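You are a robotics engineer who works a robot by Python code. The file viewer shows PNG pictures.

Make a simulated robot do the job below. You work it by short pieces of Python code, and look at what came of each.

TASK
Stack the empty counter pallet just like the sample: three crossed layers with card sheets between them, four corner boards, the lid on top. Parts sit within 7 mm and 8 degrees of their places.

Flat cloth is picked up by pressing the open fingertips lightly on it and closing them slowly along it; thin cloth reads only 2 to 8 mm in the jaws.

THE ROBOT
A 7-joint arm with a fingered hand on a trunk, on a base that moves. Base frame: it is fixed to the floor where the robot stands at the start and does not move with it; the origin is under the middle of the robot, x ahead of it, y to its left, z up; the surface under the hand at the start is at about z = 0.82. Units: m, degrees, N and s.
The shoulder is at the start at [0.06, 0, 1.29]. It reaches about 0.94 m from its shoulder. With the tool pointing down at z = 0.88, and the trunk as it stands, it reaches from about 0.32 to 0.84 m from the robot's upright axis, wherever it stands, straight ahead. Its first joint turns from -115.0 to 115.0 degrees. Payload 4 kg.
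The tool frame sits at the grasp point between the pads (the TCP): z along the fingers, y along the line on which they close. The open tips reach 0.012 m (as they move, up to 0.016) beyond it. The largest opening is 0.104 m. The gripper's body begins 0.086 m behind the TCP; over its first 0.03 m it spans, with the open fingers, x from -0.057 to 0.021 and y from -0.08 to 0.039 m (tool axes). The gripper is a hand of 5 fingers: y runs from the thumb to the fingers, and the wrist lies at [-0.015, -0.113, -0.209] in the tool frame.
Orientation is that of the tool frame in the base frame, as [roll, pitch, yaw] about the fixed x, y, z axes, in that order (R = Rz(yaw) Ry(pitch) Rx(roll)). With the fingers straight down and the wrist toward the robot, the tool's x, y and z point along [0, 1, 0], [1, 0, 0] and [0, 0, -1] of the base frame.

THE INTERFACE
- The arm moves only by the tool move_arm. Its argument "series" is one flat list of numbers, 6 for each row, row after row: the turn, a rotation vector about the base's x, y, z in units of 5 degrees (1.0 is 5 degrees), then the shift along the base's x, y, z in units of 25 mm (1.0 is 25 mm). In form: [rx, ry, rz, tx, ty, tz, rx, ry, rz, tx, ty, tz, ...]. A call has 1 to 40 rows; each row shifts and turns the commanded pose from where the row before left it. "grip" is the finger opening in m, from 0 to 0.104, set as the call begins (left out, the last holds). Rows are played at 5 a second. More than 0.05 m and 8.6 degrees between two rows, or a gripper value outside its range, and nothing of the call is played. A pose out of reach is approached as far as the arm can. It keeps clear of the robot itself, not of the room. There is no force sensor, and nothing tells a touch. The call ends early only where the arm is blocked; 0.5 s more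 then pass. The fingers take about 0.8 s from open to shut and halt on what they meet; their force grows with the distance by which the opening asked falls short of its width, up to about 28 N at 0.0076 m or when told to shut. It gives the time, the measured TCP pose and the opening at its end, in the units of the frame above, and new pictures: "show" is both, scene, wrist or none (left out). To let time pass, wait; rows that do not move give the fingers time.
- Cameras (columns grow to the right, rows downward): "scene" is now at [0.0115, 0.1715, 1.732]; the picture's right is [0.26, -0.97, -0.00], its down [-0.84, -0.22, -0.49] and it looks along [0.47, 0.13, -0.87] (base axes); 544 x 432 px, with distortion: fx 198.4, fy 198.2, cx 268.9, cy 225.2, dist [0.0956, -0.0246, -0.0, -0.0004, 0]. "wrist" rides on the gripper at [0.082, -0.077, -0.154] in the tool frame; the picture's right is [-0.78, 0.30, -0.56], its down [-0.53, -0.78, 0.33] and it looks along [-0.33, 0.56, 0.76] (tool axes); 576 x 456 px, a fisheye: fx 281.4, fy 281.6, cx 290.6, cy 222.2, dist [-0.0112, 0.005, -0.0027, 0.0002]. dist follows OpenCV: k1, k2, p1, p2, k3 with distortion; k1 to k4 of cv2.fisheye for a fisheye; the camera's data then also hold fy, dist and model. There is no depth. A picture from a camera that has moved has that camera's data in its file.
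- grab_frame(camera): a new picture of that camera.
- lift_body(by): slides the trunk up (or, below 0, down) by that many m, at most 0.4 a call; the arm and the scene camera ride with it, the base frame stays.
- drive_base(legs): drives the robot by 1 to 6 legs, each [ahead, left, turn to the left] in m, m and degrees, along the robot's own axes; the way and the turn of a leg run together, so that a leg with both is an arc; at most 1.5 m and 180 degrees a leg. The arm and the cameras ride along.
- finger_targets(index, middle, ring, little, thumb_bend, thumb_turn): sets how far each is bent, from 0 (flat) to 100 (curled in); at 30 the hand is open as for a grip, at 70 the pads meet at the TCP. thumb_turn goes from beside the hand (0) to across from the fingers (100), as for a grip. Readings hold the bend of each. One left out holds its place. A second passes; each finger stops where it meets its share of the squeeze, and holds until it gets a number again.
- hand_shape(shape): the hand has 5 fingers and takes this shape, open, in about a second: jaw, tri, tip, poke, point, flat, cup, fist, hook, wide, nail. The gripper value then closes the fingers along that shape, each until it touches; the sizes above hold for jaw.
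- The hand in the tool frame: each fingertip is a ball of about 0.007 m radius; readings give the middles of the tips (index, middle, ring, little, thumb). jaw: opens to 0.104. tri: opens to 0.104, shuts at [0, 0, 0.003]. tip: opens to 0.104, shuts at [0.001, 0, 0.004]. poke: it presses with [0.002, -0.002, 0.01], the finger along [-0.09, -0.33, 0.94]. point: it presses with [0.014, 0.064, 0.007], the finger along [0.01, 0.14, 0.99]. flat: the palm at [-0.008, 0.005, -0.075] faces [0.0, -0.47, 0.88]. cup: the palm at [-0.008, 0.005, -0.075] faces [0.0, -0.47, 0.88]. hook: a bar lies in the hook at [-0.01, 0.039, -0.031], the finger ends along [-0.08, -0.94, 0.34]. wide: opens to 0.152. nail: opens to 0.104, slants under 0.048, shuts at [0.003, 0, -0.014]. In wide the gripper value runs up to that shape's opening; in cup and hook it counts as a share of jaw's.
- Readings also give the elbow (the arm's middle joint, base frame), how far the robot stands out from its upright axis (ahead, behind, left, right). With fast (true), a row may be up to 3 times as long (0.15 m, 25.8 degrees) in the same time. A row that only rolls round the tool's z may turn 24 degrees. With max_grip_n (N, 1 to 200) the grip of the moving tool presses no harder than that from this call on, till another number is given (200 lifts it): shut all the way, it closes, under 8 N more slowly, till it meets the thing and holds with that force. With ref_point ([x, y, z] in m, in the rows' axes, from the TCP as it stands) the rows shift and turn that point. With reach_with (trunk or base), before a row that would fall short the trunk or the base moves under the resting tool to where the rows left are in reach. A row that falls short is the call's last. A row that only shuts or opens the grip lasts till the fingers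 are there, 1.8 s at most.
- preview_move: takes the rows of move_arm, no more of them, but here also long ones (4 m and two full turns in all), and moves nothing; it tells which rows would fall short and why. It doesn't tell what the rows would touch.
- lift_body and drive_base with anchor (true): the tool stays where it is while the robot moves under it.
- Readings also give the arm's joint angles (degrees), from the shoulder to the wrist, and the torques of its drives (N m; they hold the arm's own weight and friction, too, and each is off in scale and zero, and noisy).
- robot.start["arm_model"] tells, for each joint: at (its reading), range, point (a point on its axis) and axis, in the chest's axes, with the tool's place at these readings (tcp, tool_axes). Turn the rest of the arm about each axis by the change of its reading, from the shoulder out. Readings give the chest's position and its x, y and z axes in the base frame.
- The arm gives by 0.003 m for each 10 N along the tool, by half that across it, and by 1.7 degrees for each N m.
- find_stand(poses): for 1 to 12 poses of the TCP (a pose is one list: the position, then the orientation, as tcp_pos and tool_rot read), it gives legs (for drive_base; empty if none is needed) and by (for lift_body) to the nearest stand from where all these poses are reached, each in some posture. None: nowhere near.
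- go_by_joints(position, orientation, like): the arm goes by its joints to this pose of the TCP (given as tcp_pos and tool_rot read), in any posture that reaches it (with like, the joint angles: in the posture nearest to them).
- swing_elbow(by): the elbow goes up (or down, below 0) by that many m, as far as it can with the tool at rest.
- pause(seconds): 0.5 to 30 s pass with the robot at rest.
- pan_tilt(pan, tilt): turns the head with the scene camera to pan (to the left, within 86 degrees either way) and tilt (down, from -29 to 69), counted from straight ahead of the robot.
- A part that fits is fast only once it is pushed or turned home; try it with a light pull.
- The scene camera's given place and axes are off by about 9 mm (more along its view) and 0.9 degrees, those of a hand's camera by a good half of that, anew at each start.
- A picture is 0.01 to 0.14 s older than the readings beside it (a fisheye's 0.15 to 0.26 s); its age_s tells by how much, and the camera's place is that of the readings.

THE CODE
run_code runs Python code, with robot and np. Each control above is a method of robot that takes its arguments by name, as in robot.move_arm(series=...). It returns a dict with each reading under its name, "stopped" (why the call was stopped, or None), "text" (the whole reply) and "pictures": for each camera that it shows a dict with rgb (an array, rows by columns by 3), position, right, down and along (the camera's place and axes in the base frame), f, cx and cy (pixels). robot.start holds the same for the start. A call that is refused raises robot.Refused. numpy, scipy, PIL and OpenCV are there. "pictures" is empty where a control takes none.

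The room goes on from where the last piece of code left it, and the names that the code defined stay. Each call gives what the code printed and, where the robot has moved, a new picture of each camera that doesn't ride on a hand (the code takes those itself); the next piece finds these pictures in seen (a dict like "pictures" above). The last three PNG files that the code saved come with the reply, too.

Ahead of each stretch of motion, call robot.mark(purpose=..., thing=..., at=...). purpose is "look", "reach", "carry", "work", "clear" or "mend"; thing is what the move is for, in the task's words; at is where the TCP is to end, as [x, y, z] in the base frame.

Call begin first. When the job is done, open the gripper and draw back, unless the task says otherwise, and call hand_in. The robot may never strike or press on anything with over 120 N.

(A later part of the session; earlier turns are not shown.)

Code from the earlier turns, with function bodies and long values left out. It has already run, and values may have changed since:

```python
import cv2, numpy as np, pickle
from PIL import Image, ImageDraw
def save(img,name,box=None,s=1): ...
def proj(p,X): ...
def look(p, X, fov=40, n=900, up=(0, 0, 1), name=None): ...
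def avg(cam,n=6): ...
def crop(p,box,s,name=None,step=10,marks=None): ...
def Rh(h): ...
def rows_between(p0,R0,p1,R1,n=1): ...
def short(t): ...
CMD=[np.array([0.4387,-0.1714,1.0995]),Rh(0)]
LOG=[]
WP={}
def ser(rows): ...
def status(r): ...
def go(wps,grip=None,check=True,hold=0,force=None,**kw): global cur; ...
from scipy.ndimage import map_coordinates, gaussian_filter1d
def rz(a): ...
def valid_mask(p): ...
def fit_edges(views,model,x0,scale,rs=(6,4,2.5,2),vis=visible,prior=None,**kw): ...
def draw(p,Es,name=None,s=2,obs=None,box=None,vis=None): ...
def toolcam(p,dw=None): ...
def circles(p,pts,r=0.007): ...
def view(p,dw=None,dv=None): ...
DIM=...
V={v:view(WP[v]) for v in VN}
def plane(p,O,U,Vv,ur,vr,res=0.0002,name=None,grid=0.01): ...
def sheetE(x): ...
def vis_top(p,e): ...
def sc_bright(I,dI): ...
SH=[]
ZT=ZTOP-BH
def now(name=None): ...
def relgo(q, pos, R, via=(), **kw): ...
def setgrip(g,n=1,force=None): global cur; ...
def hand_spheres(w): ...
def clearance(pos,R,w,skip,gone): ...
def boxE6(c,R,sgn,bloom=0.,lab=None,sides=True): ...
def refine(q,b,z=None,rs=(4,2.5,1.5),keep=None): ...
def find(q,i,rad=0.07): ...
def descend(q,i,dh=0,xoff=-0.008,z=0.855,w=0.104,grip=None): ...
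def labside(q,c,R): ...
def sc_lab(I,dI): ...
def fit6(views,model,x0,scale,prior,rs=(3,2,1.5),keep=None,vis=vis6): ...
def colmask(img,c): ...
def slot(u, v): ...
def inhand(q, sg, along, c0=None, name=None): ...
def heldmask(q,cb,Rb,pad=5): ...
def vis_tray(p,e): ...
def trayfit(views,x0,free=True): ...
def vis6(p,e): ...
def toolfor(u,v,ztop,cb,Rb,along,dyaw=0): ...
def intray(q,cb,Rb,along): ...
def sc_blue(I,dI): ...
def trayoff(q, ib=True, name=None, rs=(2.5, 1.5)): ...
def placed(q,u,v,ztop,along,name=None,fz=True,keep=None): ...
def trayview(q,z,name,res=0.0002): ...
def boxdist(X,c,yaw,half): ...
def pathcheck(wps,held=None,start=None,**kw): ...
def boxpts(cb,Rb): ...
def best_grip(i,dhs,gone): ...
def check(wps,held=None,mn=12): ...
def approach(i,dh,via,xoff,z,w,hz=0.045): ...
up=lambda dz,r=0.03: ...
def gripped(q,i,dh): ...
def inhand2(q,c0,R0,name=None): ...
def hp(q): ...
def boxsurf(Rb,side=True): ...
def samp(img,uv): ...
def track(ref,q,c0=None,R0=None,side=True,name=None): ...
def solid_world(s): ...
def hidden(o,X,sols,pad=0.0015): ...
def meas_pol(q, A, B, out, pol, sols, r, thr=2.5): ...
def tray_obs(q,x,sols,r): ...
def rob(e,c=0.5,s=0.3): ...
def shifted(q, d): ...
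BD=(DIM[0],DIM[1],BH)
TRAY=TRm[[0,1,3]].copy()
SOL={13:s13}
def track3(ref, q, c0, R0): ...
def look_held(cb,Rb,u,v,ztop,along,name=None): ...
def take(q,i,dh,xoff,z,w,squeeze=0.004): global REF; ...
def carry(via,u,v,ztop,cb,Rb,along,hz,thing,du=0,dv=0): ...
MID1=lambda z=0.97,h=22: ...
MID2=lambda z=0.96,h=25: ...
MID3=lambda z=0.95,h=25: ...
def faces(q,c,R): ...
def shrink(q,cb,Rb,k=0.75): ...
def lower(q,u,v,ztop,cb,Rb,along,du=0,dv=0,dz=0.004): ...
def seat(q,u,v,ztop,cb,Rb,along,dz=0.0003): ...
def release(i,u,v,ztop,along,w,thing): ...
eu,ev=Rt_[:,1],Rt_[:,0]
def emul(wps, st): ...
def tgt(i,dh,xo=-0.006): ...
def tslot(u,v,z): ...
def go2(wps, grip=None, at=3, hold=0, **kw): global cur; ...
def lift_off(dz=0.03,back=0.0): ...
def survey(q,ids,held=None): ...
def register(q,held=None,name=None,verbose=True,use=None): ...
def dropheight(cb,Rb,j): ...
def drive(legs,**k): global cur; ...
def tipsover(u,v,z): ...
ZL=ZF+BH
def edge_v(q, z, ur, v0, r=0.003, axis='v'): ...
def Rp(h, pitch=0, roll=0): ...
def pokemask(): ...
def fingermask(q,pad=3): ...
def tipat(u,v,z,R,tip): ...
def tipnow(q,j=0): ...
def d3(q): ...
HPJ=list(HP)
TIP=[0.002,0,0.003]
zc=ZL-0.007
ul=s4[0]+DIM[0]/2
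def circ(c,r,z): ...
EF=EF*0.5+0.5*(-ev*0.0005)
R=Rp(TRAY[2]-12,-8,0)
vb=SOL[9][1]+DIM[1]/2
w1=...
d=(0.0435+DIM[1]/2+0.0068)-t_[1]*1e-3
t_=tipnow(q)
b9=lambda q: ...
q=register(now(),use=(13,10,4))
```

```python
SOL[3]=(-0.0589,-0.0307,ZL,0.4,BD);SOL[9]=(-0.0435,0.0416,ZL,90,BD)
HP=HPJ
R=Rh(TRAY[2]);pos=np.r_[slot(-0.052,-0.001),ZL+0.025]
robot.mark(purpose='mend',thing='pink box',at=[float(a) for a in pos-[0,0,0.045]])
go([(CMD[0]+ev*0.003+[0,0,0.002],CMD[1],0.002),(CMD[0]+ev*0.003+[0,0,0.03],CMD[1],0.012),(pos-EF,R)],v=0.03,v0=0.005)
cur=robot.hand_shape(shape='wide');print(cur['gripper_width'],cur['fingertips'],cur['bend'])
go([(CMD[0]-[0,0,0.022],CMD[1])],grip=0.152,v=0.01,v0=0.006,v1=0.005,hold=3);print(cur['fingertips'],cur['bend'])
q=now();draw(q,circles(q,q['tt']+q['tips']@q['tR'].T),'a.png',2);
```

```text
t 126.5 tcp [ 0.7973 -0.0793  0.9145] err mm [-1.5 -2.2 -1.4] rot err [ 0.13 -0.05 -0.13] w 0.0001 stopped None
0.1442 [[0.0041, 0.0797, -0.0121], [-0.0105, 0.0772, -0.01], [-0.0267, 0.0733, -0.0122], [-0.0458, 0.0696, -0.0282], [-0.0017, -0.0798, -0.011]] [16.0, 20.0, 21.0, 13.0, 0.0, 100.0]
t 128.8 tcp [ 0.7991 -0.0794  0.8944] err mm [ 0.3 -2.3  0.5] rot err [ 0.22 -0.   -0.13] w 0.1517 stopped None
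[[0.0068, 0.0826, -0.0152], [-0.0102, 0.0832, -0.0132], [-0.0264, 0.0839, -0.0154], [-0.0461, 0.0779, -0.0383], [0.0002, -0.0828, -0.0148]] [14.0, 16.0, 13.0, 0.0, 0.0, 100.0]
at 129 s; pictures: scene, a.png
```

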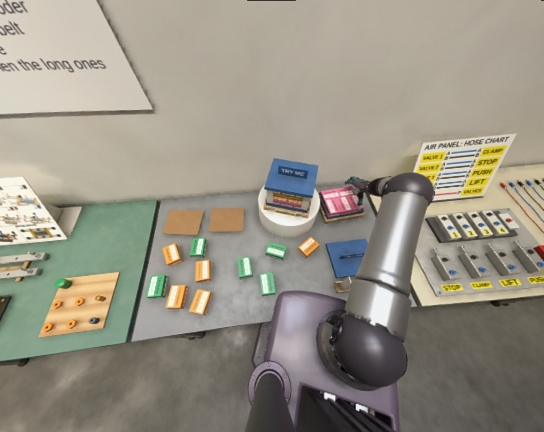

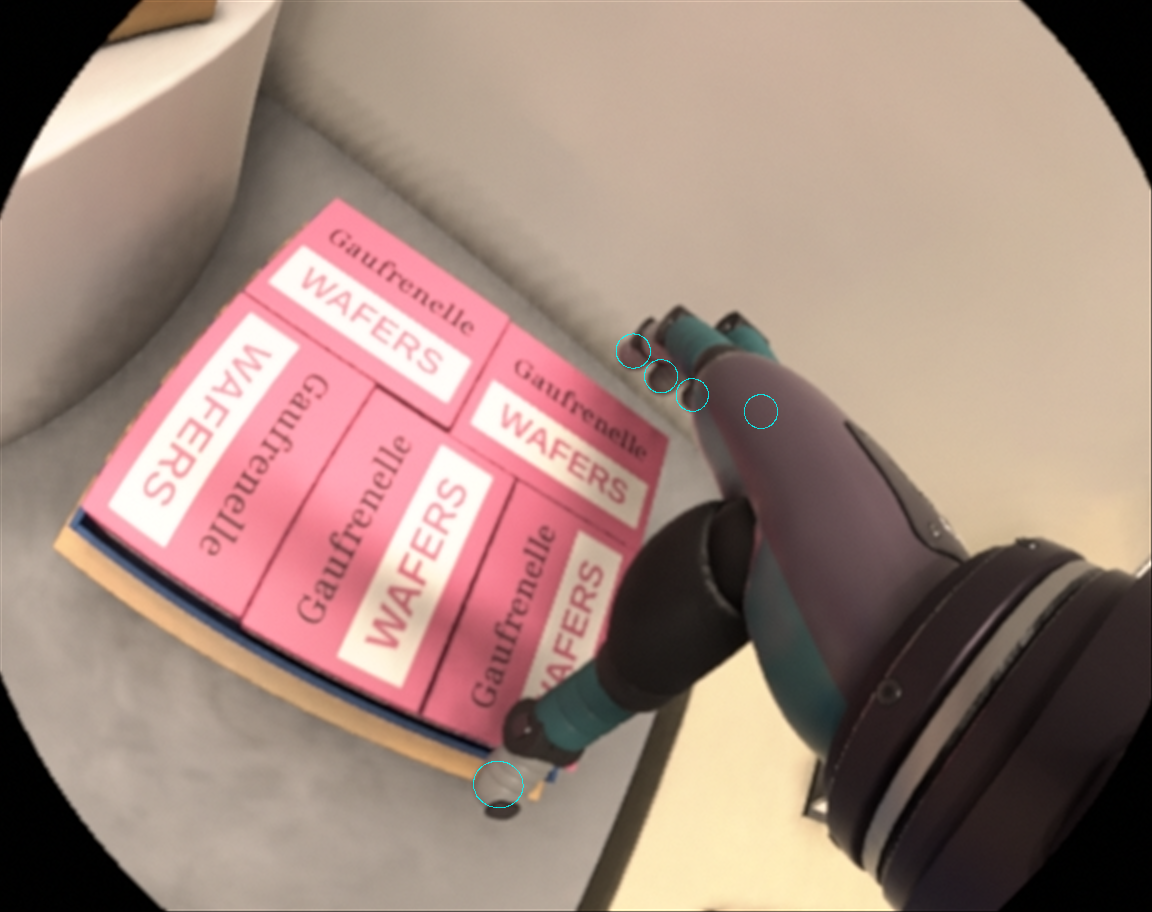

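```python
def fingermask(q,pad=3):
    t=toolcam(q);m=valid_mask(q).copy()
    if q['tips'][1][2]<-0.03: return m*pokemask()
    if q['tips'][1][1]>0.068:
        m=(q['rgb'].max(2)>12).astype(np.uint8);m=cv2.erode(cv2.morphologyEx(m,cv2.MORPH_CLOSE,np.ones((25,25))),np.ones((11,11)));m[:4]=0;m[-4:]=0;m[:,:4]=0;m[:,-4:]=0
        cv2.fillPoly(m,[(np.array([(605,350),(670,295),(745,305),(860,410),(980,540),(1152,530),(1152,912),(875,912),(818,760),(745,650),(640,720),(580,775),(510,830),(465,790),(500,700),(585,650),(615,560),(700,490),(685,430),(630,390)])/2).astype(np.int32)],0);return m
    for j,c in enumerate(q['tips']):
        if j<4: cv2.line(m,tuple(proj(t,c+[0,0.002,-0.012]).astype(int)),tuple(proj(t,c+[0,0.008,-0.05]).astype(int)),0,24+pad)
    th=q['tips'][4];P=[th+[0,0,-0.006],th+[0,0,-0.025],np.array([-0.002,th[1]*0.5-0.02,-0.055]),np.array([-0.005,-0.035,-0.085])]
    for a,b,wd in zip(P[:-1],P[1:],(32,46,74)): cv2.line(m,tuple(proj(t,a).astype(int)),tuple(proj(t,b).astype(int)),0,wd+pad)
    return m
q=register(q,use=(13,10,4));survey(q,(13,10,4,3,9));print(tipnow(q,1),tipnow(q,4))
pos=np.r_[slot(-0.052,-0.002),ZL-0.003-0.0145]
relgo(q,pos,R,via=[(pos+[0,0,0.012],R,0.003)],v=0.006,v0=0.005,v1=0.003)
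setgrip(0.143,3)
q=register(now(),use=(13,10,4));survey(q,(3,9));print(tipnow(q,1),tipnow(q,4));trayview(q,ZL,'a.png');
```

```text
reg [ 0.73 -1.27 -0.01  0.1 ] itF:72/-0.1 b13:8/0.0 b13:38/0.3 b13:9/0.1 b13:38/-0.4 b10:8/0.1 b10:36/0.1 b10:10/0.2 b10:37/0.1 b4:6/-0.7 b4:34/-0.0 b4:6/0.6 b4:32/-0.1
13 placed: du 0.2 dv -0.0 dz 0.0 dyaw -0.02 (0.04, 93)
    -> [ 58.1 -29.8] -0.02
10 placed: du -0.0 dv 0.0 dz -0.0 dyaw 0.04 (0.05, 91)
    -> [ -0.2 -31. ] 0.04
4 placed: du -0.4 dv -0.0 dz 0.0 dyaw -0.10 (0.02, 78)
    -> [43.5 43.2] 89.9
3 placed: du 0.2 dv -0.0 dz -0.0 dyaw 0.40 (0.05, 32)
    -> [-58.7 -30.7] 0.4
9 placed: du -0.3 dv 0.0 dz -0.0 dyaw 0.12 (0.12, 71)
    -> [-43.8  41.6] 90.12
[-63.6  80.1 906.7] [-52.9 -85.9 908.3]
t 130.0 tcp [ 0.7985 -0.0769  0.8758] err mm [-0.8 -1.4  2.5] rot err [ 0.21  0.17 -0.22] w 0.1518 stopped None
t 135.5 tcp [ 0.7984 -0.0768  0.8755] err mm [-0.9 -1.3  2.2] rot err [-0.06  0.49 -0.32] w 0.1516 stopped None
[17.0, 17.0, 17.0, 7.0, 0.0, 100.0] [[0.0058, 0.0802, -0.0127], [-0.0107, 0.0803, -0.0138], [-0.0269, 0.0781, -0.0118], [-0.0435, 0.0735, -0.032], [-0.0001, -0.0835, -0.0154]]
reg [ 0.38 -0.15  0.64  0.03] itF:75/0.1 b13:9/0.0 b13:42/-0.1 b13:11/-0.1 b13:42/-0.2 b10:9/0.1 b10:40/0.1 b10:11/0.0 b10:41/0.2 b4:7/-0.1 b4:37/-0.1 b4:6/-0.1 b4:35/-0.1
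3 placed: du -0.1 dv 0.1 dz 0.0 dyaw 0.34 (0.07, 25)
    -> [-58.9 -30.6] 0.34
9 placed: du -0.1 dv 0.2 dz -0.0 dyaw 0.05 (0.09, 72)
    -> [-43.8  41.8] 90.05
[-62.1  79.8 888.9] [-51.1 -84.  891.9]
at 136 s; pictures: scene, a.png
```

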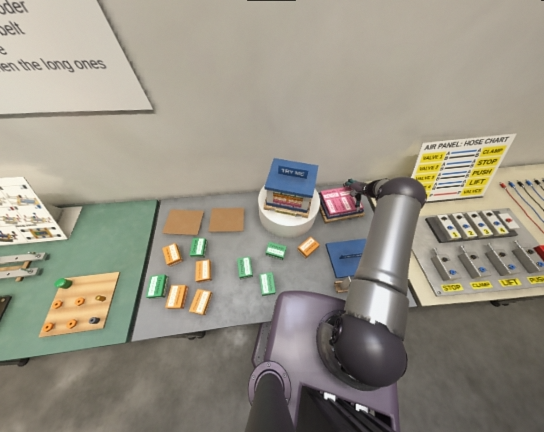

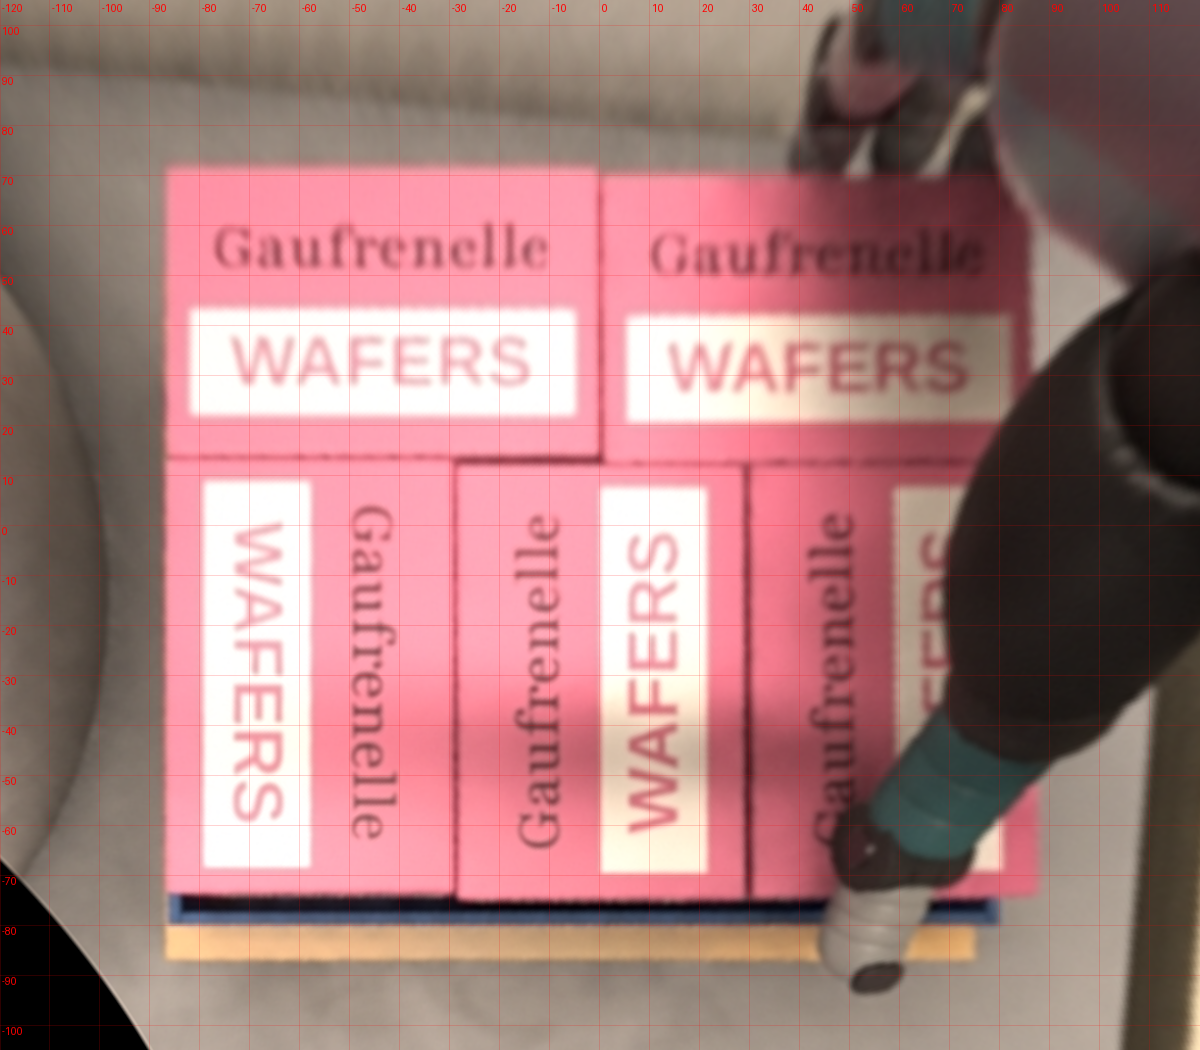

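```python
keys=list(WP);qf=view(WP[keys[-2]]);t=toolcam(qf);print(qf['tips'])
A=plane(t,[0,0,0],[0,1,0],[0,0,-1],(-0.11,-0.01),(-0.01,0.09),res=0.00014)
B=plane(t,[0.006,0,0],[0,1,0],[0,0,-1],(0.02,0.12),(-0.01,0.09),res=0.00014)
Image.fromarray(np.hstack([A,B])).save('a.png')
t2=toolcam(V['w3'])
A=plane(t2,[0,0,0],[0,1,0],[0,0,-1],(-0.11,-0.01),(-0.02,0.08),res=0.00014)
B=plane(t2,[0.006,0,0],[0,1,0],[0,0,-1],(0.02,0.12),(-0.02,0.08),res=0.00014)
Image.fromarray(np.hstack([A,B])).save('b.png')
s=avg('scene',3);crop(s,(315,160,395,225),12,'c.png');
```

```text
[[ 0.0068  0.0826 -0.0152]
 [-0.0102  0.0832 -0.0132]
 [-0.0264  0.0839 -0.0154]
 [-0.0461  0.0779 -0.0383]
 [ 0.0002 -0.0828 -0.0148]]
at 138 s; pictures: a.png, b.png, c.png
```

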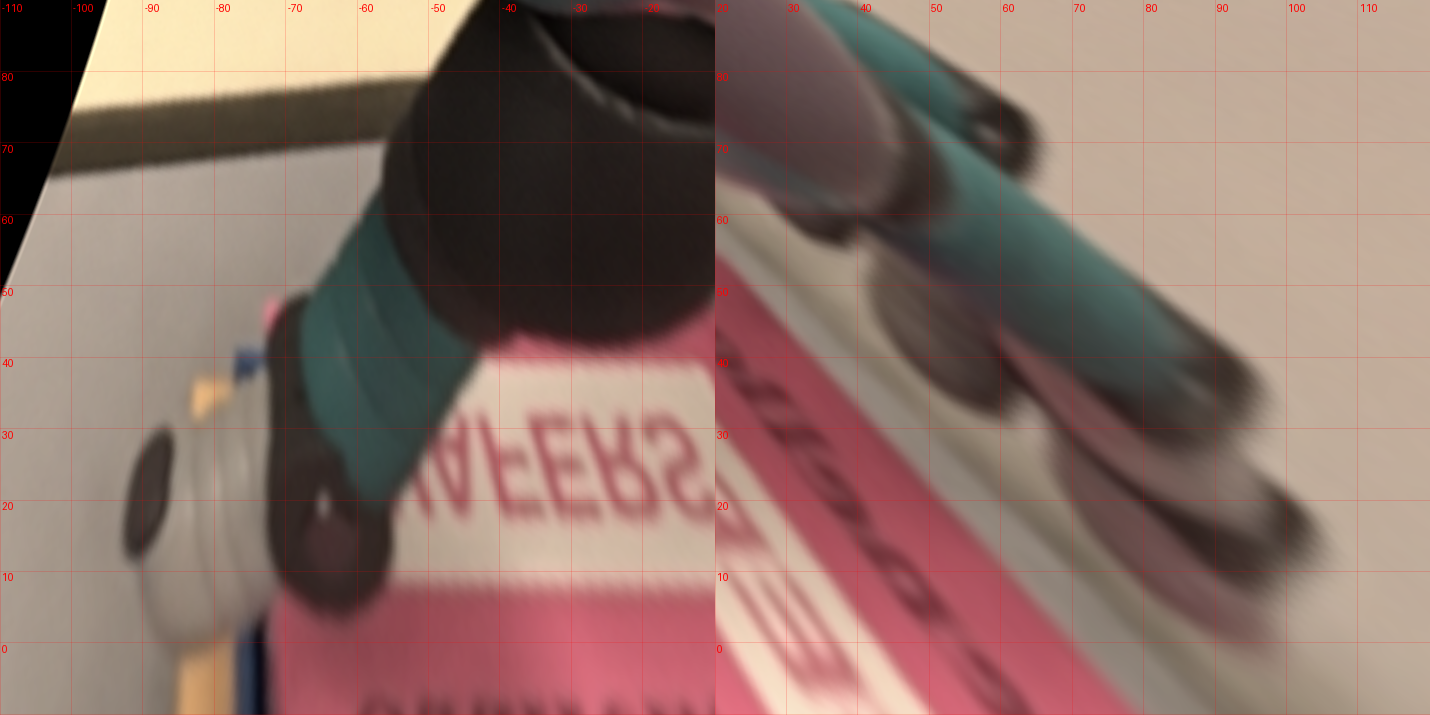

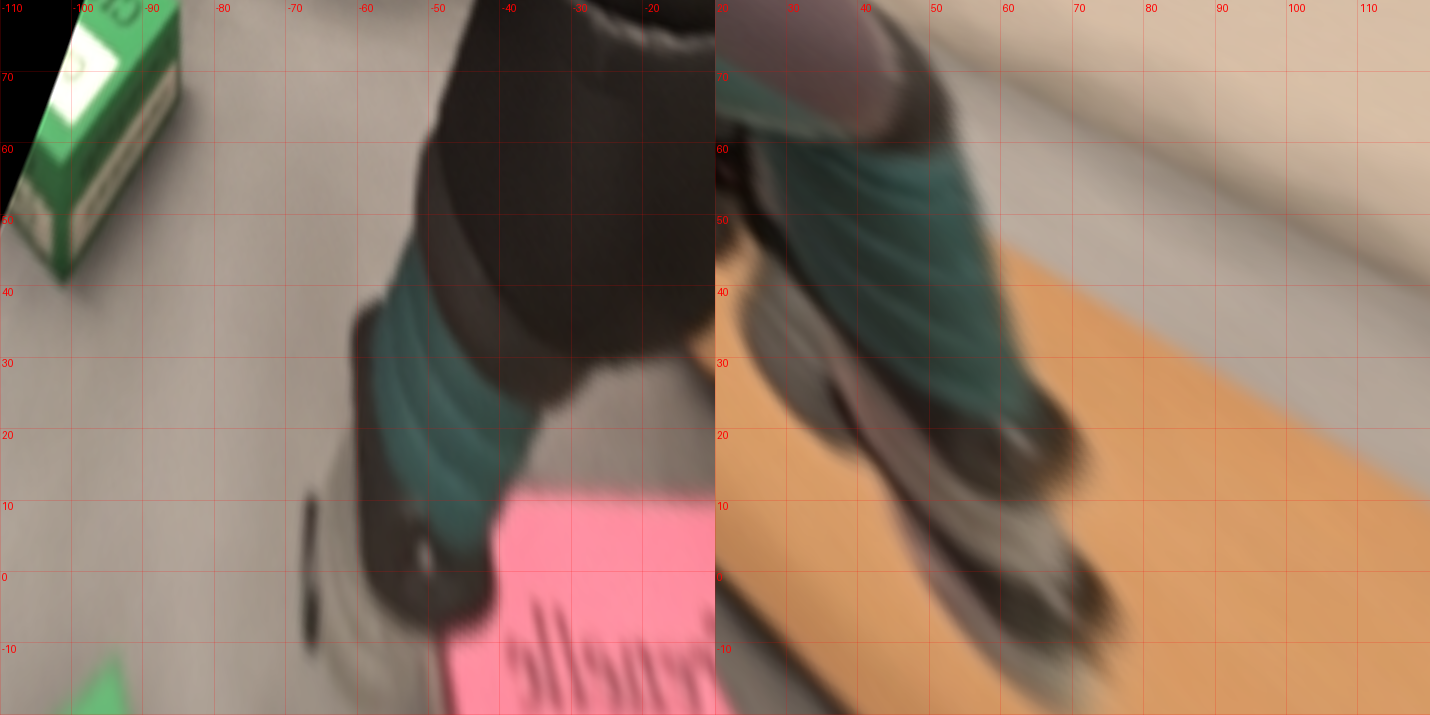

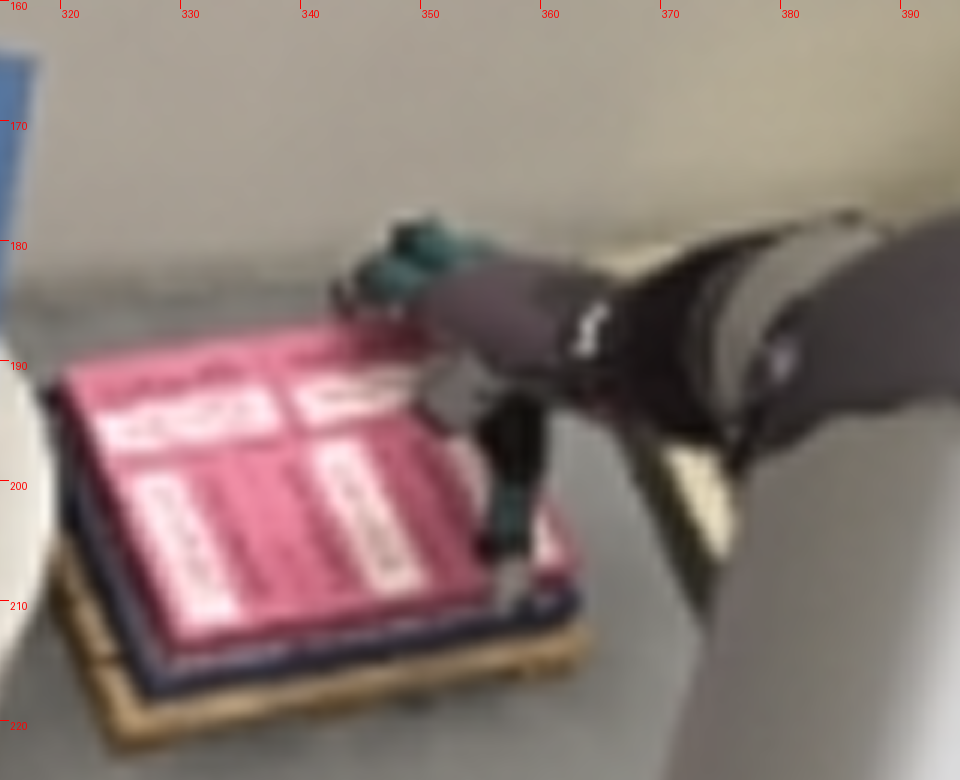

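```python
out=[]
for k in WP:
    p=view(WP[k]);d=np.array([0.50,0.47,0.825])-p['position'];uv=proj(p,np.array([0.47,0.5,0.83]))
    if 0<uv[0]<576 and 0<uv[1]<456 and valid_mask(p)[int(uv[1]),int(uv[0])]: print(k,np.round(p['position'],2),'elev',round(np.degrees(np.arctan2(-d[2],np.hypot(*d[:2])))),'dist',round(np.linalg.norm(d),2))
```

```text
w1 [0.35 0.09 1.21] elev 43 dist 0.56
w2 [0.32 0.26 1.15] elev 49 dist 0.43
w3 [0.29 0.42 1.09] elev 52 dist 0.34
w5 [0.3  0.39 1.08] elev 50 dist 0.33
w6 [0.31 0.41 1.02] elev 44 dist 0.28
w7 [0.31 0.41 1.02] elev 44 dist 0.28
w26 [0.07 0.45 1.06] elev 29 dist 0.49
w27 [0.07 0.45 1.02] elev 24 dist 0.47
w40 [0.25 0.08 1.07] elev 28 dist 0.53
w41 [0.25 0.08 1.02] elev 23 dist 0.51
at 138 s; pictures: none, as the robot has not moved
```

```python
ims=[]
for k,X,fov in (('w27',[0.46,0.58,0.825],40),('w41',[0.50,0.52,0.825],26),('w6',[0.45,0.66,0.825],45),('w26',[0.46,0.58,0.825],40)):
    ims.append(look(view(WP[k]),X,fov=fov,n=750)['rgb'][150:600])
Image.fromarray(np.vstack([np.hstack(ims[:2]),np.hstack(ims[2:])])).save('a.png')
```

```text
at 138 s; pictures: a.png
```

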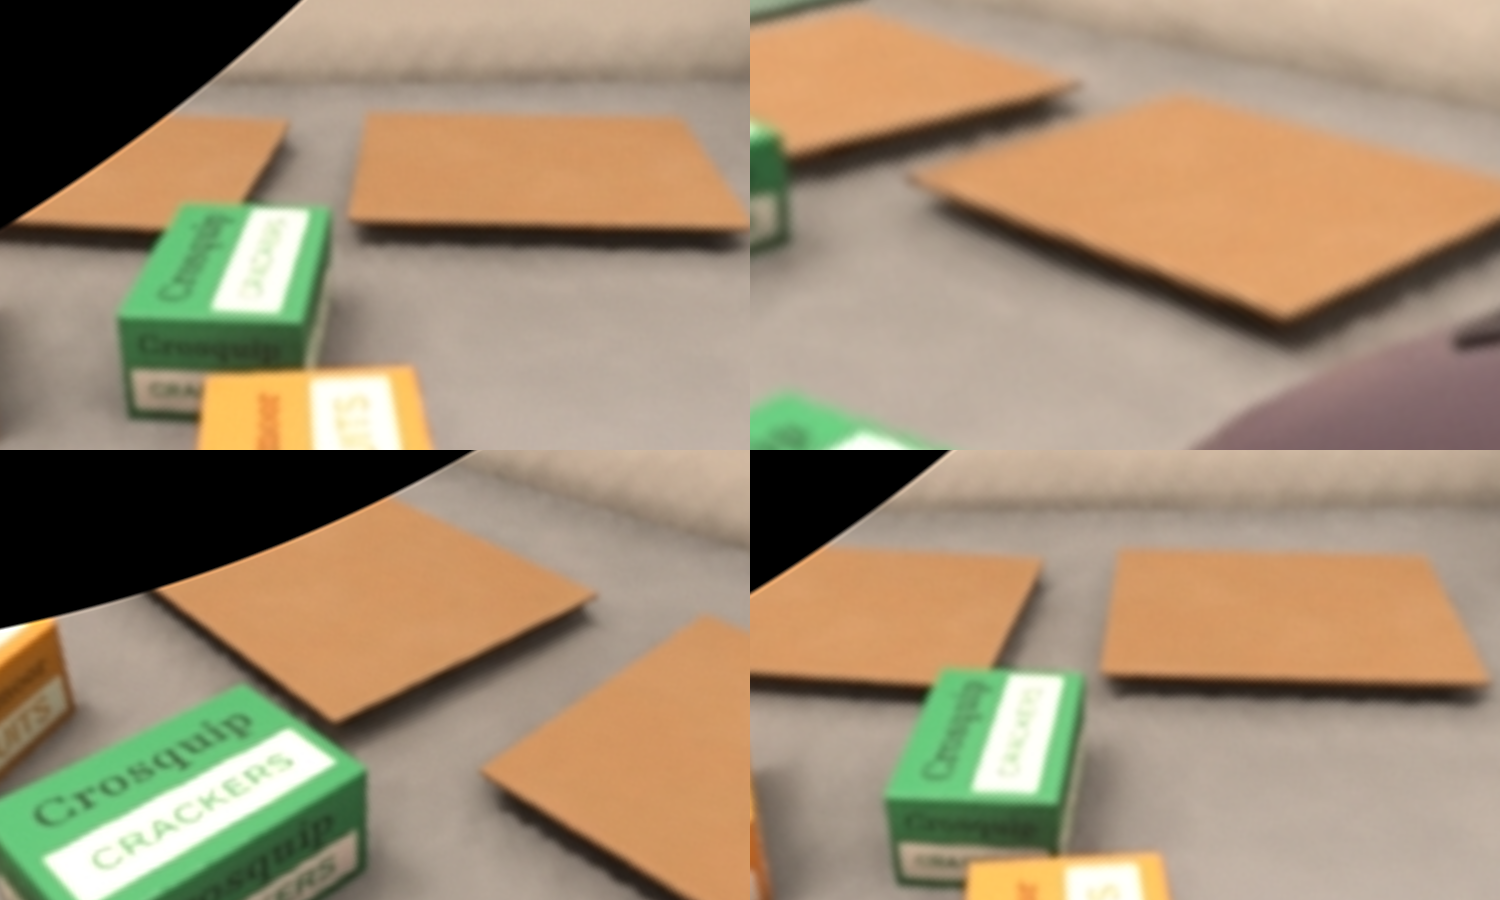

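```python
views=[]
for k in ('w1','w2','w3','w5','w6','w26','w27','w40','w41'):
    p=view(WP[k]);p['mask']=fingermask(p);views.append(p)
def sc_card(I,dI): return np.abs(dI[...,0])*(gaussian_filter1d(I[...,0]-I[...,2],6,axis=1)>25)
for j in (0,1):
    x,obs,e=fit_edges(views,sheetE,SH[j],[.001,.001,.001,1,.001,.001],rs=(2.5,1.5),vis=vis_top,score=sc_bright,thr=8);print('sheet',x,e,len(obs));SH[j]=x
def Rs_(yaw,th): return Rp(yaw+180,90-th)
TIPF=np.array([-0.0025,0.027,0.004])
def atf(sh,s,hgt,th,lat=0.,tip=None):
    # fingertips s inward of the sheet's front edge, hgt over the table
    R=Rs_(sh[3],th);Rz=rz(sh[3]);X=np.r_[sh[:2],0]+Rz@np.array([-sh[4]/2+s,lat,0])+[0,0,ZT+hgt]
    return X-R@(TIPF if tip is None else tip),R
def pv(wps,**kw):
    p,R=CMD;rows=[]
    for w_ in wps: rows+=rows_between(p,R,w_[0],w_[1]);p,R=np.array(w_[0]),w_[1]
    return robot.preview_move(series=ser(rows))['text']
sh=SH[0]
tail=[atf(sh,-0.02,0.05,68),atf(sh,-0.01,0.008,68),atf(sh,0.005,0.015,40),atf(sh,0.03,0.02,12),atf(sh,0.0,0.14,40),([0.40,0.40,1.05],Rs_(20,65)),([0.40,0.17,1.06],Rs_(20,65)),([0.52,-0.06,1.06],Rs_(24,55)),(np.r_[slot(0,-0.095),0.93],Rs_(TRAY[2],15)),(np.r_[slot(0,-0.095),0.895],Rs_(TRAY[2],10))]
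for sgn in (1,-1):
    head=[(CMD[0]+[0,0,0.08],CMD[1]),([0.55,-0.04,0.99],Rh(26+sgn*20)),([0.42,0.15,0.99],Rp(26+sgn*85,8)),([0.42,0.38,0.96],Rp(26+sgn*140,16))]
    print(sgn,short(pv(head+tail)))
```

```text
sheet [ 0.5419  0.525   0.8304 16.0058  0.145   0.175 ] 0.24587891266416292 33
sheet [ 0.4728  0.7357  0.8299 11.5905  0.1455  0.1772] 0.1916744851394506 31
1 every row is in reach | 
-1 would fall short: row 5, 6, 7, 8, 9, 10 (row 5: joint 7 at its end (1 is at the shoulder); short by 0.057 m and 19.0 degrees; another posture of the arm reaches the last pose; with reach_with the robot looks for a place from which the rows are in reach) |
at 140 s; pictures: scene
```

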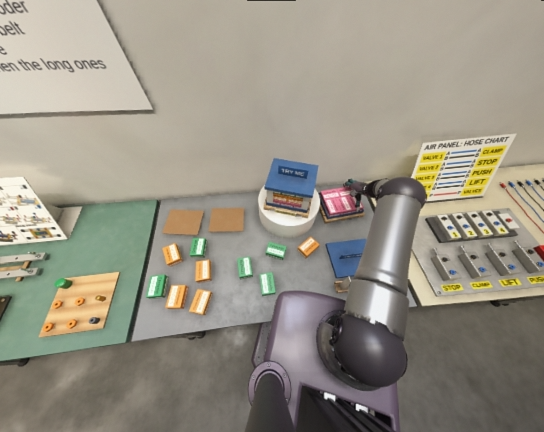

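```python
robot.mark(purpose='clear',thing='pink box',at=[float(a) for a in CMD[0]+[0,0,0.03]])
go([(CMD[0]+[0,0,0.032],CMD[1])],grip=0.152,v=0.015,v0=0.008,v1=0.015)
q=register(now(),use=(13,10,4));survey(q,(3,9))
hov=atf(sh,-0.022,0.035,68)
wps=[(CMD[0]+[0,0,0.07],CMD[1],0.04),([0.55,-0.05,0.99],Rh(46),0.08),([0.41,0.15,0.99],Rp(111,8),0.1),([0.41,0.40,0.95],Rp(170,17),0.08),(hov[0]+[0,0,0.03],hov[1],0.03),hov]
check(wps);robot.mark(purpose='reach',thing='card sheet',at=[float(a) for a in atf(sh,0.012,0.02,15)[0]])
go(wps,grip=0.04,v=0.045,hold=2)
q=now();print(cur['fingertips'],cur['bend'],cur['joint angles'])
draw(q,sheetE(sh)+circles(q,q['tt']+q['tips']@q['tR'].T),'a.png',2);
```

```text
t 141.1 tcp [ 0.7981 -0.0761  0.9052] err mm [-1.2 -0.6 -0.1] rot err [ 0.39  0.04 -0.32] w 0.1521 stopped None
reg [ 0.72  0.16 -0.54  0.05] itF:70/0.0 b13:7/0.1 b13:36/0.0 b13:9/0.1 b13:36/-0.1 b10:8/0.1 b10:34/0.0 b10:9/0.0 b10:35/0.1 b4:6/-0.1 b4:33/-0.1 b4:6/0.0 b4:31/-0.0
3 placed: du 0.1 dv 0.4 dz 0.0 dyaw 0.29 (0.04, 31)
    -> [-58.8 -30.3] 0.29
9 placed: du -0.0 dv 0.3 dz -0.0 dyaw -0.10 (0.12, 68)
    -> [-43.9  42.2] 89.9
path {'boards': 99, 'sign': 94, 'sample': 24, 'ssign': 121, 'pedestal': 28, 'wall': 77}
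t 147.5 tcp [0.4728 0.5015 0.8675] err mm [-1.6 -1.5 -0.5] rot err [-0.01  0.41 -0.31] w 0.0409 stopped None
[[0.0058, 0.0274, 0.0042], [-0.0108, 0.0267, 0.0032], [-0.0274, 0.0269, 0.0008], [-0.0413, 0.0299, -0.0119], [-0.0008, -0.028, 0.0034]] [55.0, 55.0, 55.0, 55.0, 54.0, 100.0] [-61.0, 92.0, -27.5, 31.7, -140.0, -73.8, 25.9]
at 148 s; pictures: scene, a.png
```

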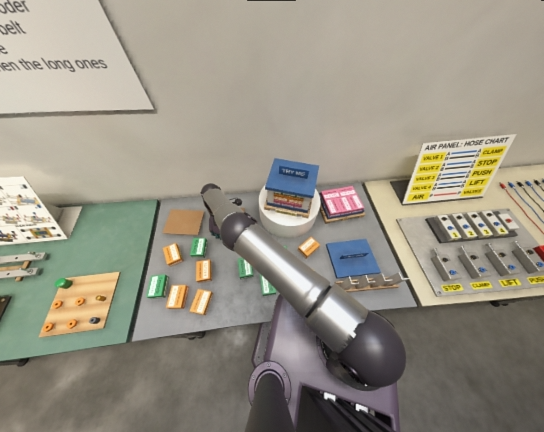

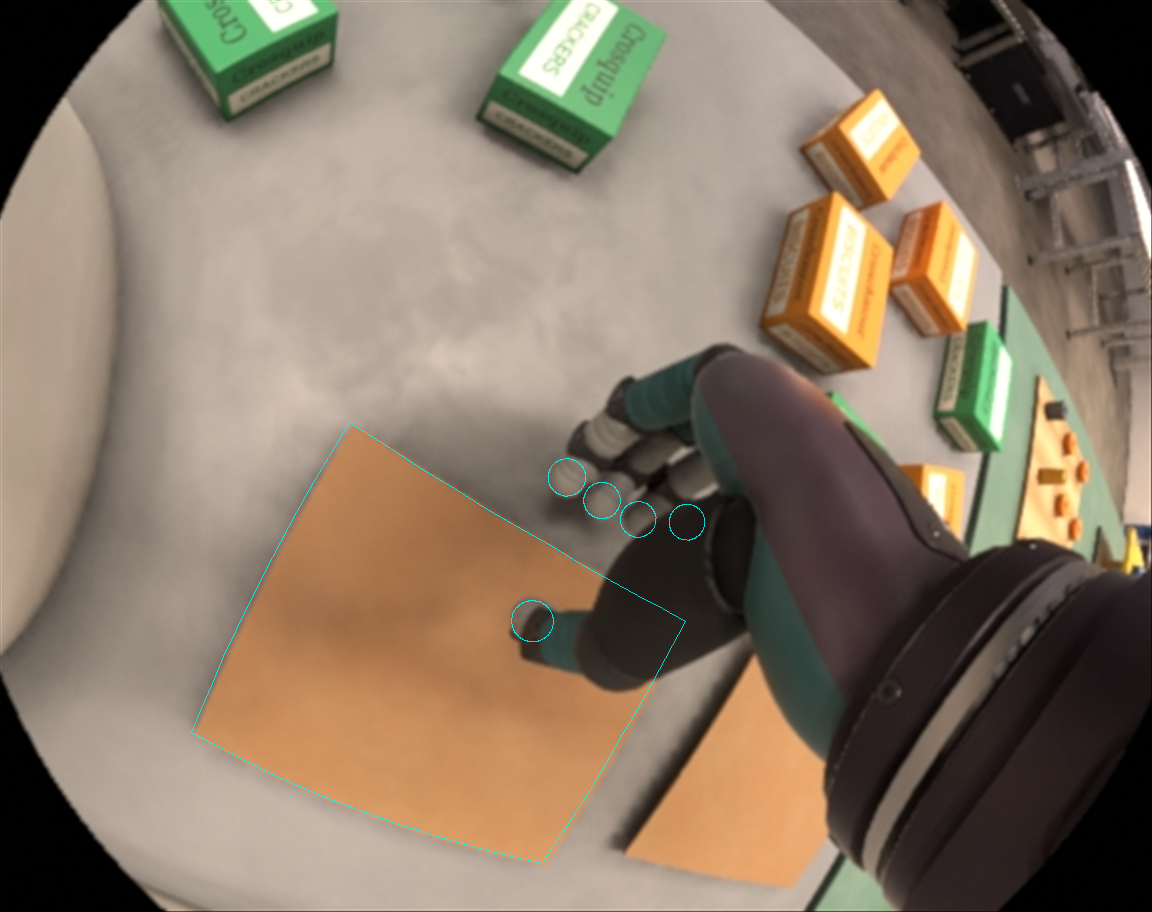

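```python
import inspect
q=now();draw(q,sheetE(sh)+circles(q,[q['tt']+q['tR']@t for t in q['tips']]),'a.png',2)
s=avg('scene',3);save(s['rgb'],'b.png',None,2)
```

```text
at 148 s; pictures: a.png, b.png
```

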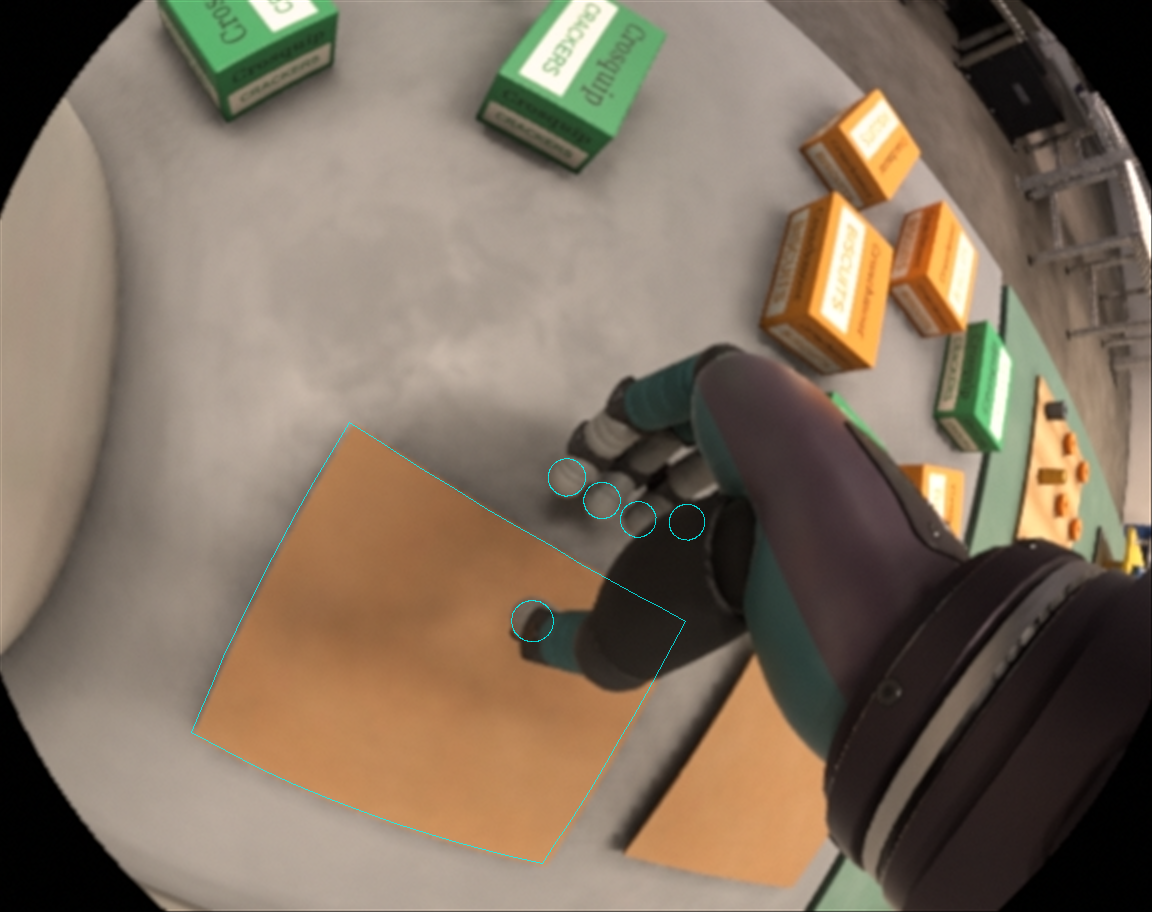

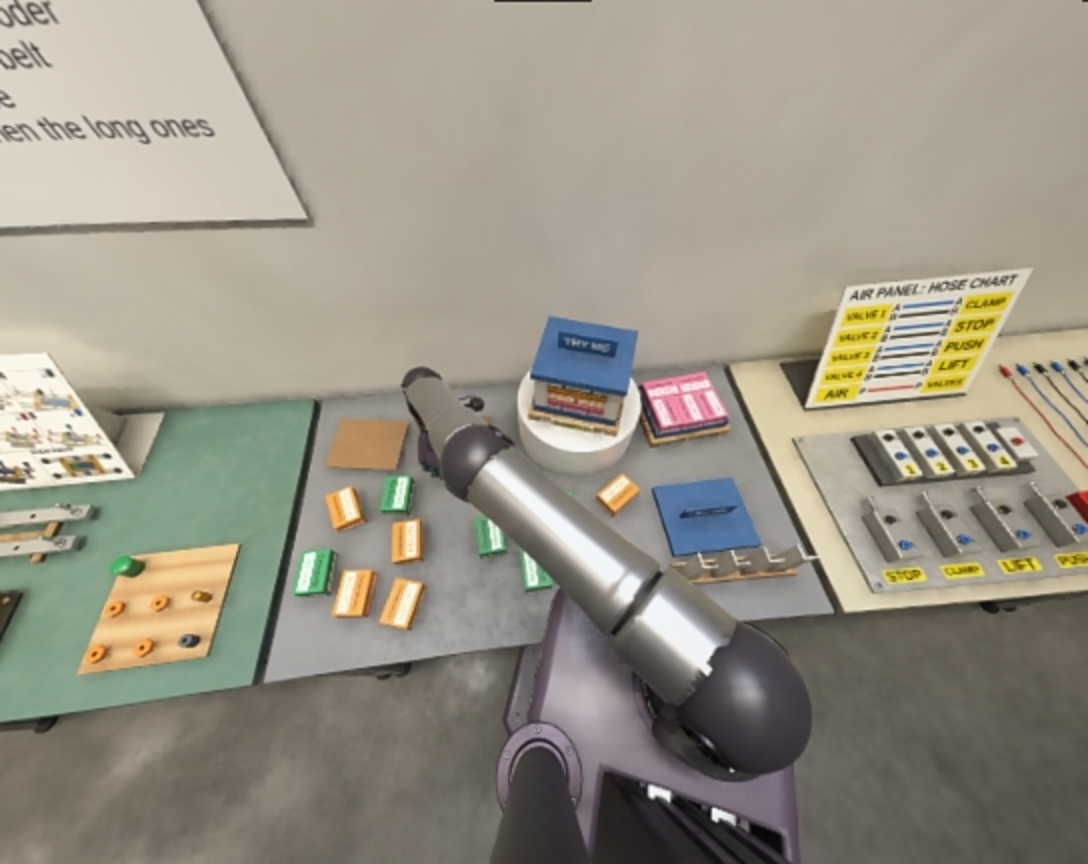

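```python
seen_={}
for p_,R_,c in LOG:
    w=round(c['gripper_width'],3)
    if 0.06<w<0.11 and w not in seen_: seen_[w]=(c['shape'],c['fingertips'],c['bend'])
for w in sorted(seen_): print(w,seen_[w])
print([(np.round(h[0],3).tolist(),h[1]) for h in HP])
T75=np.array([-0.0025,0.0445,0.0045])
wps=[atf(sh,-0.012,0.008,80,tip=T75),atf(sh,-0.006,0.008,80,tip=T75),atf(sh,0,0.008,50,tip=T75),atf(sh,0.003,0.009,25,tip=T75),atf(sh,0.006,0.012,12,tip=T75),atf(sh,0.022,0.012,12,tip=T75)]
print(pv(wps)); print(pathcheck(wps))
```

```text
0.072 ('jaw', [[0.0068, 0.0444, 0.0041], [-0.0111, 0.044, 0.0038], [-0.0269, 0.0451, 0.0], [-0.041, 0.0452, -0.013], [-0.0002, -0.0451, 0.0029]], [42.0, 41.0, 41.0, 43.0, 43.0, 99.0])
0.073 ('jaw', [[0.0053, 0.044, 0.0039], [-0.0106, 0.0437, 0.0038], [-0.0283, 0.0444, 0.0001], [-0.0426, 0.0445, -0.0134], [-0.0008, -0.0447, 0.0032]], [41.0, 42.0, 42.0, 43.0, 42.0, 99.0])
0.081 ('jaw', [[0.0054, 0.0496, 0.0036], [-0.0096, 0.0501, 0.0041], [-0.0277, 0.0488, 0.0], [-0.0421, 0.0462, -0.0144], [0.0003, -0.0501, 0.0029]], [38.0, 37.0, 38.0, 42.0, 40.0, 98.0])
0.083 ('jaw', [[0.0062, 0.0478, 0.0044], [-0.0113, 0.0477, 0.0039], [-0.0278, 0.0485, -0.0005], [-0.0425, 0.0445, -0.0146], [-0.0005, -0.0488, 0.0029]], [39.0, 38.0, 39.0, 43.0, 38.0, 98.0])
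0.085 ('jaw', [[0.0062, 0.0478, 0.0044], [-0.0113, 0.0477, 0.0039], [-0.0278, 0.0485, -0.0005], [-0.0425, 0.0445, -0.0146], [-0.0005, -0.0488, 0.0029]], [38.0, 38.0, 39.0, 43.0, 37.0, 98.0])
0.086 ('jaw', [[0.0057, 0.0488, 0.0061], [-0.0115, 0.0468, 0.0041], [-0.0278, 0.0474, 0.0014], [-0.0422, 0.0467, -0.0148], [-0.0004, -0.0489, 0.0027]], [35.0, 39.0, 39.0, 42.0, 39.0, 99.0])
0.089 ('jaw', [[0.0055, 0.0493, 0.0044], [-0.0111, 0.0473, 0.0044], [-0.0282, 0.047, -0.0003], [-0.0415, 0.0484, -0.0136], [0.0008, -0.0479, 0.0041]], [35.0, 39.0, 40.0, 40.0, 36.0, 98.0])
0.095 ('jaw', [[0.0063, 0.0577, 0.0036], [-0.0117, 0.0592, 0.0043], [-0.0279, 0.0588, -0.0001], [-0.0432, 0.0575, -0.0188], [-0.0001, -0.0598, 0.0011]], [31.0, 30.0, 30.0, 30.0, 35.0, 97.0])
0.096 ('jaw', [[0.0057, 0.0553, 0.0043], [-0.0106, 0.0586, 0.004], [-0.0285, 0.0603, 0.0], [-0.0432, 0.0567, -0.0189], [0.0, -0.0601, 0.0014]], [32.0, 30.0, 30.0, 30.0, 35.0, 97.0])
0.097 ('jaw', [[0.0065, 0.0576, 0.004], [-0.0099, 0.057, 0.0046], [-0.0291, 0.0584, 0.0003], [-0.0433, 0.0565, -0.0176], [-0.0001, -0.0579, 0.0012]], [32.0, 32.0, 31.0, 32.0, 33.0, 97.0])
0.099 ('jaw', [[0.0052, 0.0582, 0.0029], [-0.0112, 0.0594, 0.0037], [-0.0276, 0.0595, 0.0002], [-0.0429, 0.0575, -0.0192], [-0.0003, -0.0599, 0.0012]], [30.0, 30.0, 30.0, 30.0, 34.0, 97.0])
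0.103 ('jaw', [[0.0063, 0.0569, 0.0031], [-0.011, 0.0589, 0.0039], [-0.0284, 0.0592, 0.0001], [-0.0431, 0.0574, -0.0193], [0.0, -0.06, 0.0021]], [31.0, 30.0, 30.0, 31.0, 30.0, 97.0])
0.104 ('jaw', [[0.0052, 0.0582, 0.0029], [-0.0112, 0.0594, 0.0037], [-0.0276, 0.0595, 0.0002], [-0.0429, 0.0575, -0.0192], [0.0, -0.0593, 0.0016]], [30.0, 30.0, 30.0, 30.0, 30.0, 97.0])
[([-0.054, -0.064, 0.007], 0.004), ([-0.054, -0.064, -0.03], 0.004), ([-0.054, -0.064, -0.07], 0.004), ([-0.054, -0.064, -0.11], 0.004), ([-0.054, 0.07, 0.007], 0.004), ([-0.054, 0.07, -0.03], 0.004), ([-0.054, 0.07, -0.07], 0.004), ([-0.054, 0.07, -0.11], 0.004), ([-0.015, -0.064, 0.007], 0.004), ([-0.015, -0.064, -0.03], 0.004), ([-0.015, -0.064, -0.07], 0.004), ([-0.015, -0.064, -0.11], 0.004), ([-0.015, 0.07, 0.007], 0.004), ([-0.015, 0.07, -0.03], 0.004), ([-0.015, 0.07, -0.07], 0.004), ([-0.015, 0.07, -0.11], 0.004), ([0.02, -0.064, 0.007], 0.004), ([0.02, -0.064, -0.03], 0.004), ([0.02, -0.064, -0.07], 0.004), ([0.02, -0.064, -0.11], 0.004), ([0.02, 0.07, 0.007], 0.004), ([0.02, 0.07, -0.03], 0.004), ([0.02, 0.07, -0.07], 0.004), ([0.02, 0.07, -0.11], 0.004), ([0.082, -0.077, -0.154], 0.03), ([-0.015, -0.113, -0.209], 0.05), ([-0.01, -0.06, -0.15], 0.05)]
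would fall short: row 1, 2, 3 (row 1: joint 4 at its end (1 is at the shoulder); short by 0.027 m and 8.0 degrees; another posture of the arm reaches the last pose; with reach_with the robot looks for a place from which the rows are in reach)
fingertips at the last pose, as now bent (base frame): [[0.498, 0.504, 0.847], [0.493, 0.52, 0.847], [0.485, 0.534, 0.848], [0.469, 0.545, 0.848], [0.507, 0.512, 0.901]]
{'boards': 408, 'sign': 440, 'sample': 78, 'ssign': 174, 'pedestal': 70, 'wall': 80}
at 148 s; pictures: scene
```

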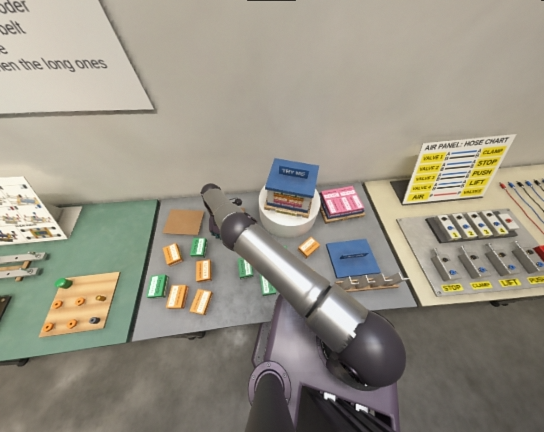

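```python
T9=np.array([-0.0025,0.052,0.004])
for th0 in (66,68,70,72,74,76):
    wps=[atf(sh,-0.012,0.008,th0,tip=T9),atf(sh,-0.004,0.008,th0,tip=T9),atf(sh,0,0.008,50,tip=T9),atf(sh,0.003,0.009,25,tip=T9),atf(sh,0.006,0.011,9,tip=T9),atf(sh,0.022,0.011,9,tip=T9)]
    print(th0,short(pv(wps))[:150], '|', emul(wps,(0,0,0,-0.1)),'|',emul(wps,(0,0.06,0,0)))
```

```text
66 would fall short: row 2 (row 2: joint 4 at its end (1 is at the shoulder); short by 0.004 m and 0.0 degrees; another posture of the arm reaches the la | ok | ok
68 would fall short: row 1, 2 (row 1: joint 4 at its end (1 is at the shoulder); short by 0.006 m and 0.0 degrees; another posture of the arm reaches the | ok | ok
70 would fall short: row 1, 2 (row 1: joint 4 at its end (1 is at the shoulder); short by 0.012 m and 1.0 degrees; another posture of the arm reaches the | ok | ok
72 would fall short: row 1, 2 (row 1: joint 4 at its end (1 is at the shoulder); short by 0.018 m and 2.0 degrees; another posture of the arm reaches the | row 2 (row 2: joint 4 at its end (1 is at the shoulder); short by 0.006 m and 0.0 degrees; a | ok
74 would fall short: row 1, 2, 3 (row 1: joint 4 at its end (1 is at the shoulder); short by 0.022 m and 3.0 degrees; another posture of the arm reaches  | row 1, 2 (row 1: joint 4 at its end (1 is at the shoulder); short by 0.011 m and 1.0 degrees | ok
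76 would fall short: row 1, 2, 3 (row 1: joint 4 at its end (1 is at the shoulder); short by 0.026 m and 5.0 degrees; another posture of the arm reaches  | row 1, 2 (row 1: joint 4 at its end (1 is at the shoulder); short by 0.022 m and 2.0 degrees | ok
at 148 s; pictures: scene
```

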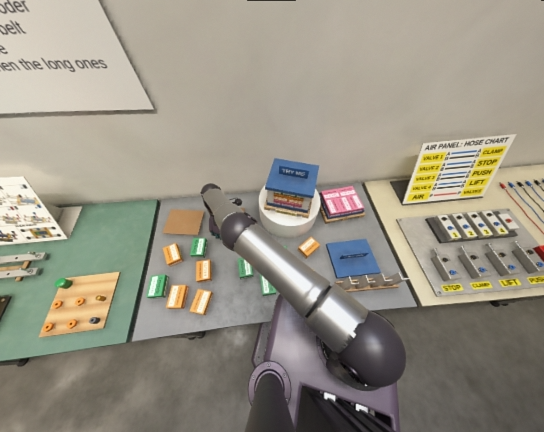

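```python
T8=np.array([-0.0025,0.046,0.004])
wps=[atf(sh,-0.012,0.008,71,tip=T8),atf(sh,-0.004,0.008,71,tip=T8),atf(sh,0,0.008,50,tip=T8),atf(sh,0.003,0.009,25,tip=T8),atf(sh,0.006,0.011,12,tip=T8),atf(sh,0.03,0.011,12,tip=T8)]
print(emul(wps,(0,0,0,-0.12)))
robot.mark(purpose='reach',thing='card sheet',at=[float(a) for a in wps[1][0]])
cur=robot.lift_body(by=-0.12,anchor=True);status(cur);print(cur['joint angles'],cur['elbow'],cur['chest position'])
print(short(pv(wps)))
```

```text
ok
t 149.9 tcp [0.4724 0.502  0.8681] err mm [-2.  -1.   0.1] rot err [ 0.08  0.44 -0.31] w 0.0409 stopped None
[-64.3, 77.0, -30.5, 43.3, -140.1, -79.4, 23.9] [0.255, 0.3055, 1.2491] [0.0516, 0.0025, 1.1704]
every row is in reach |
at 150 s; pictures: scene
```

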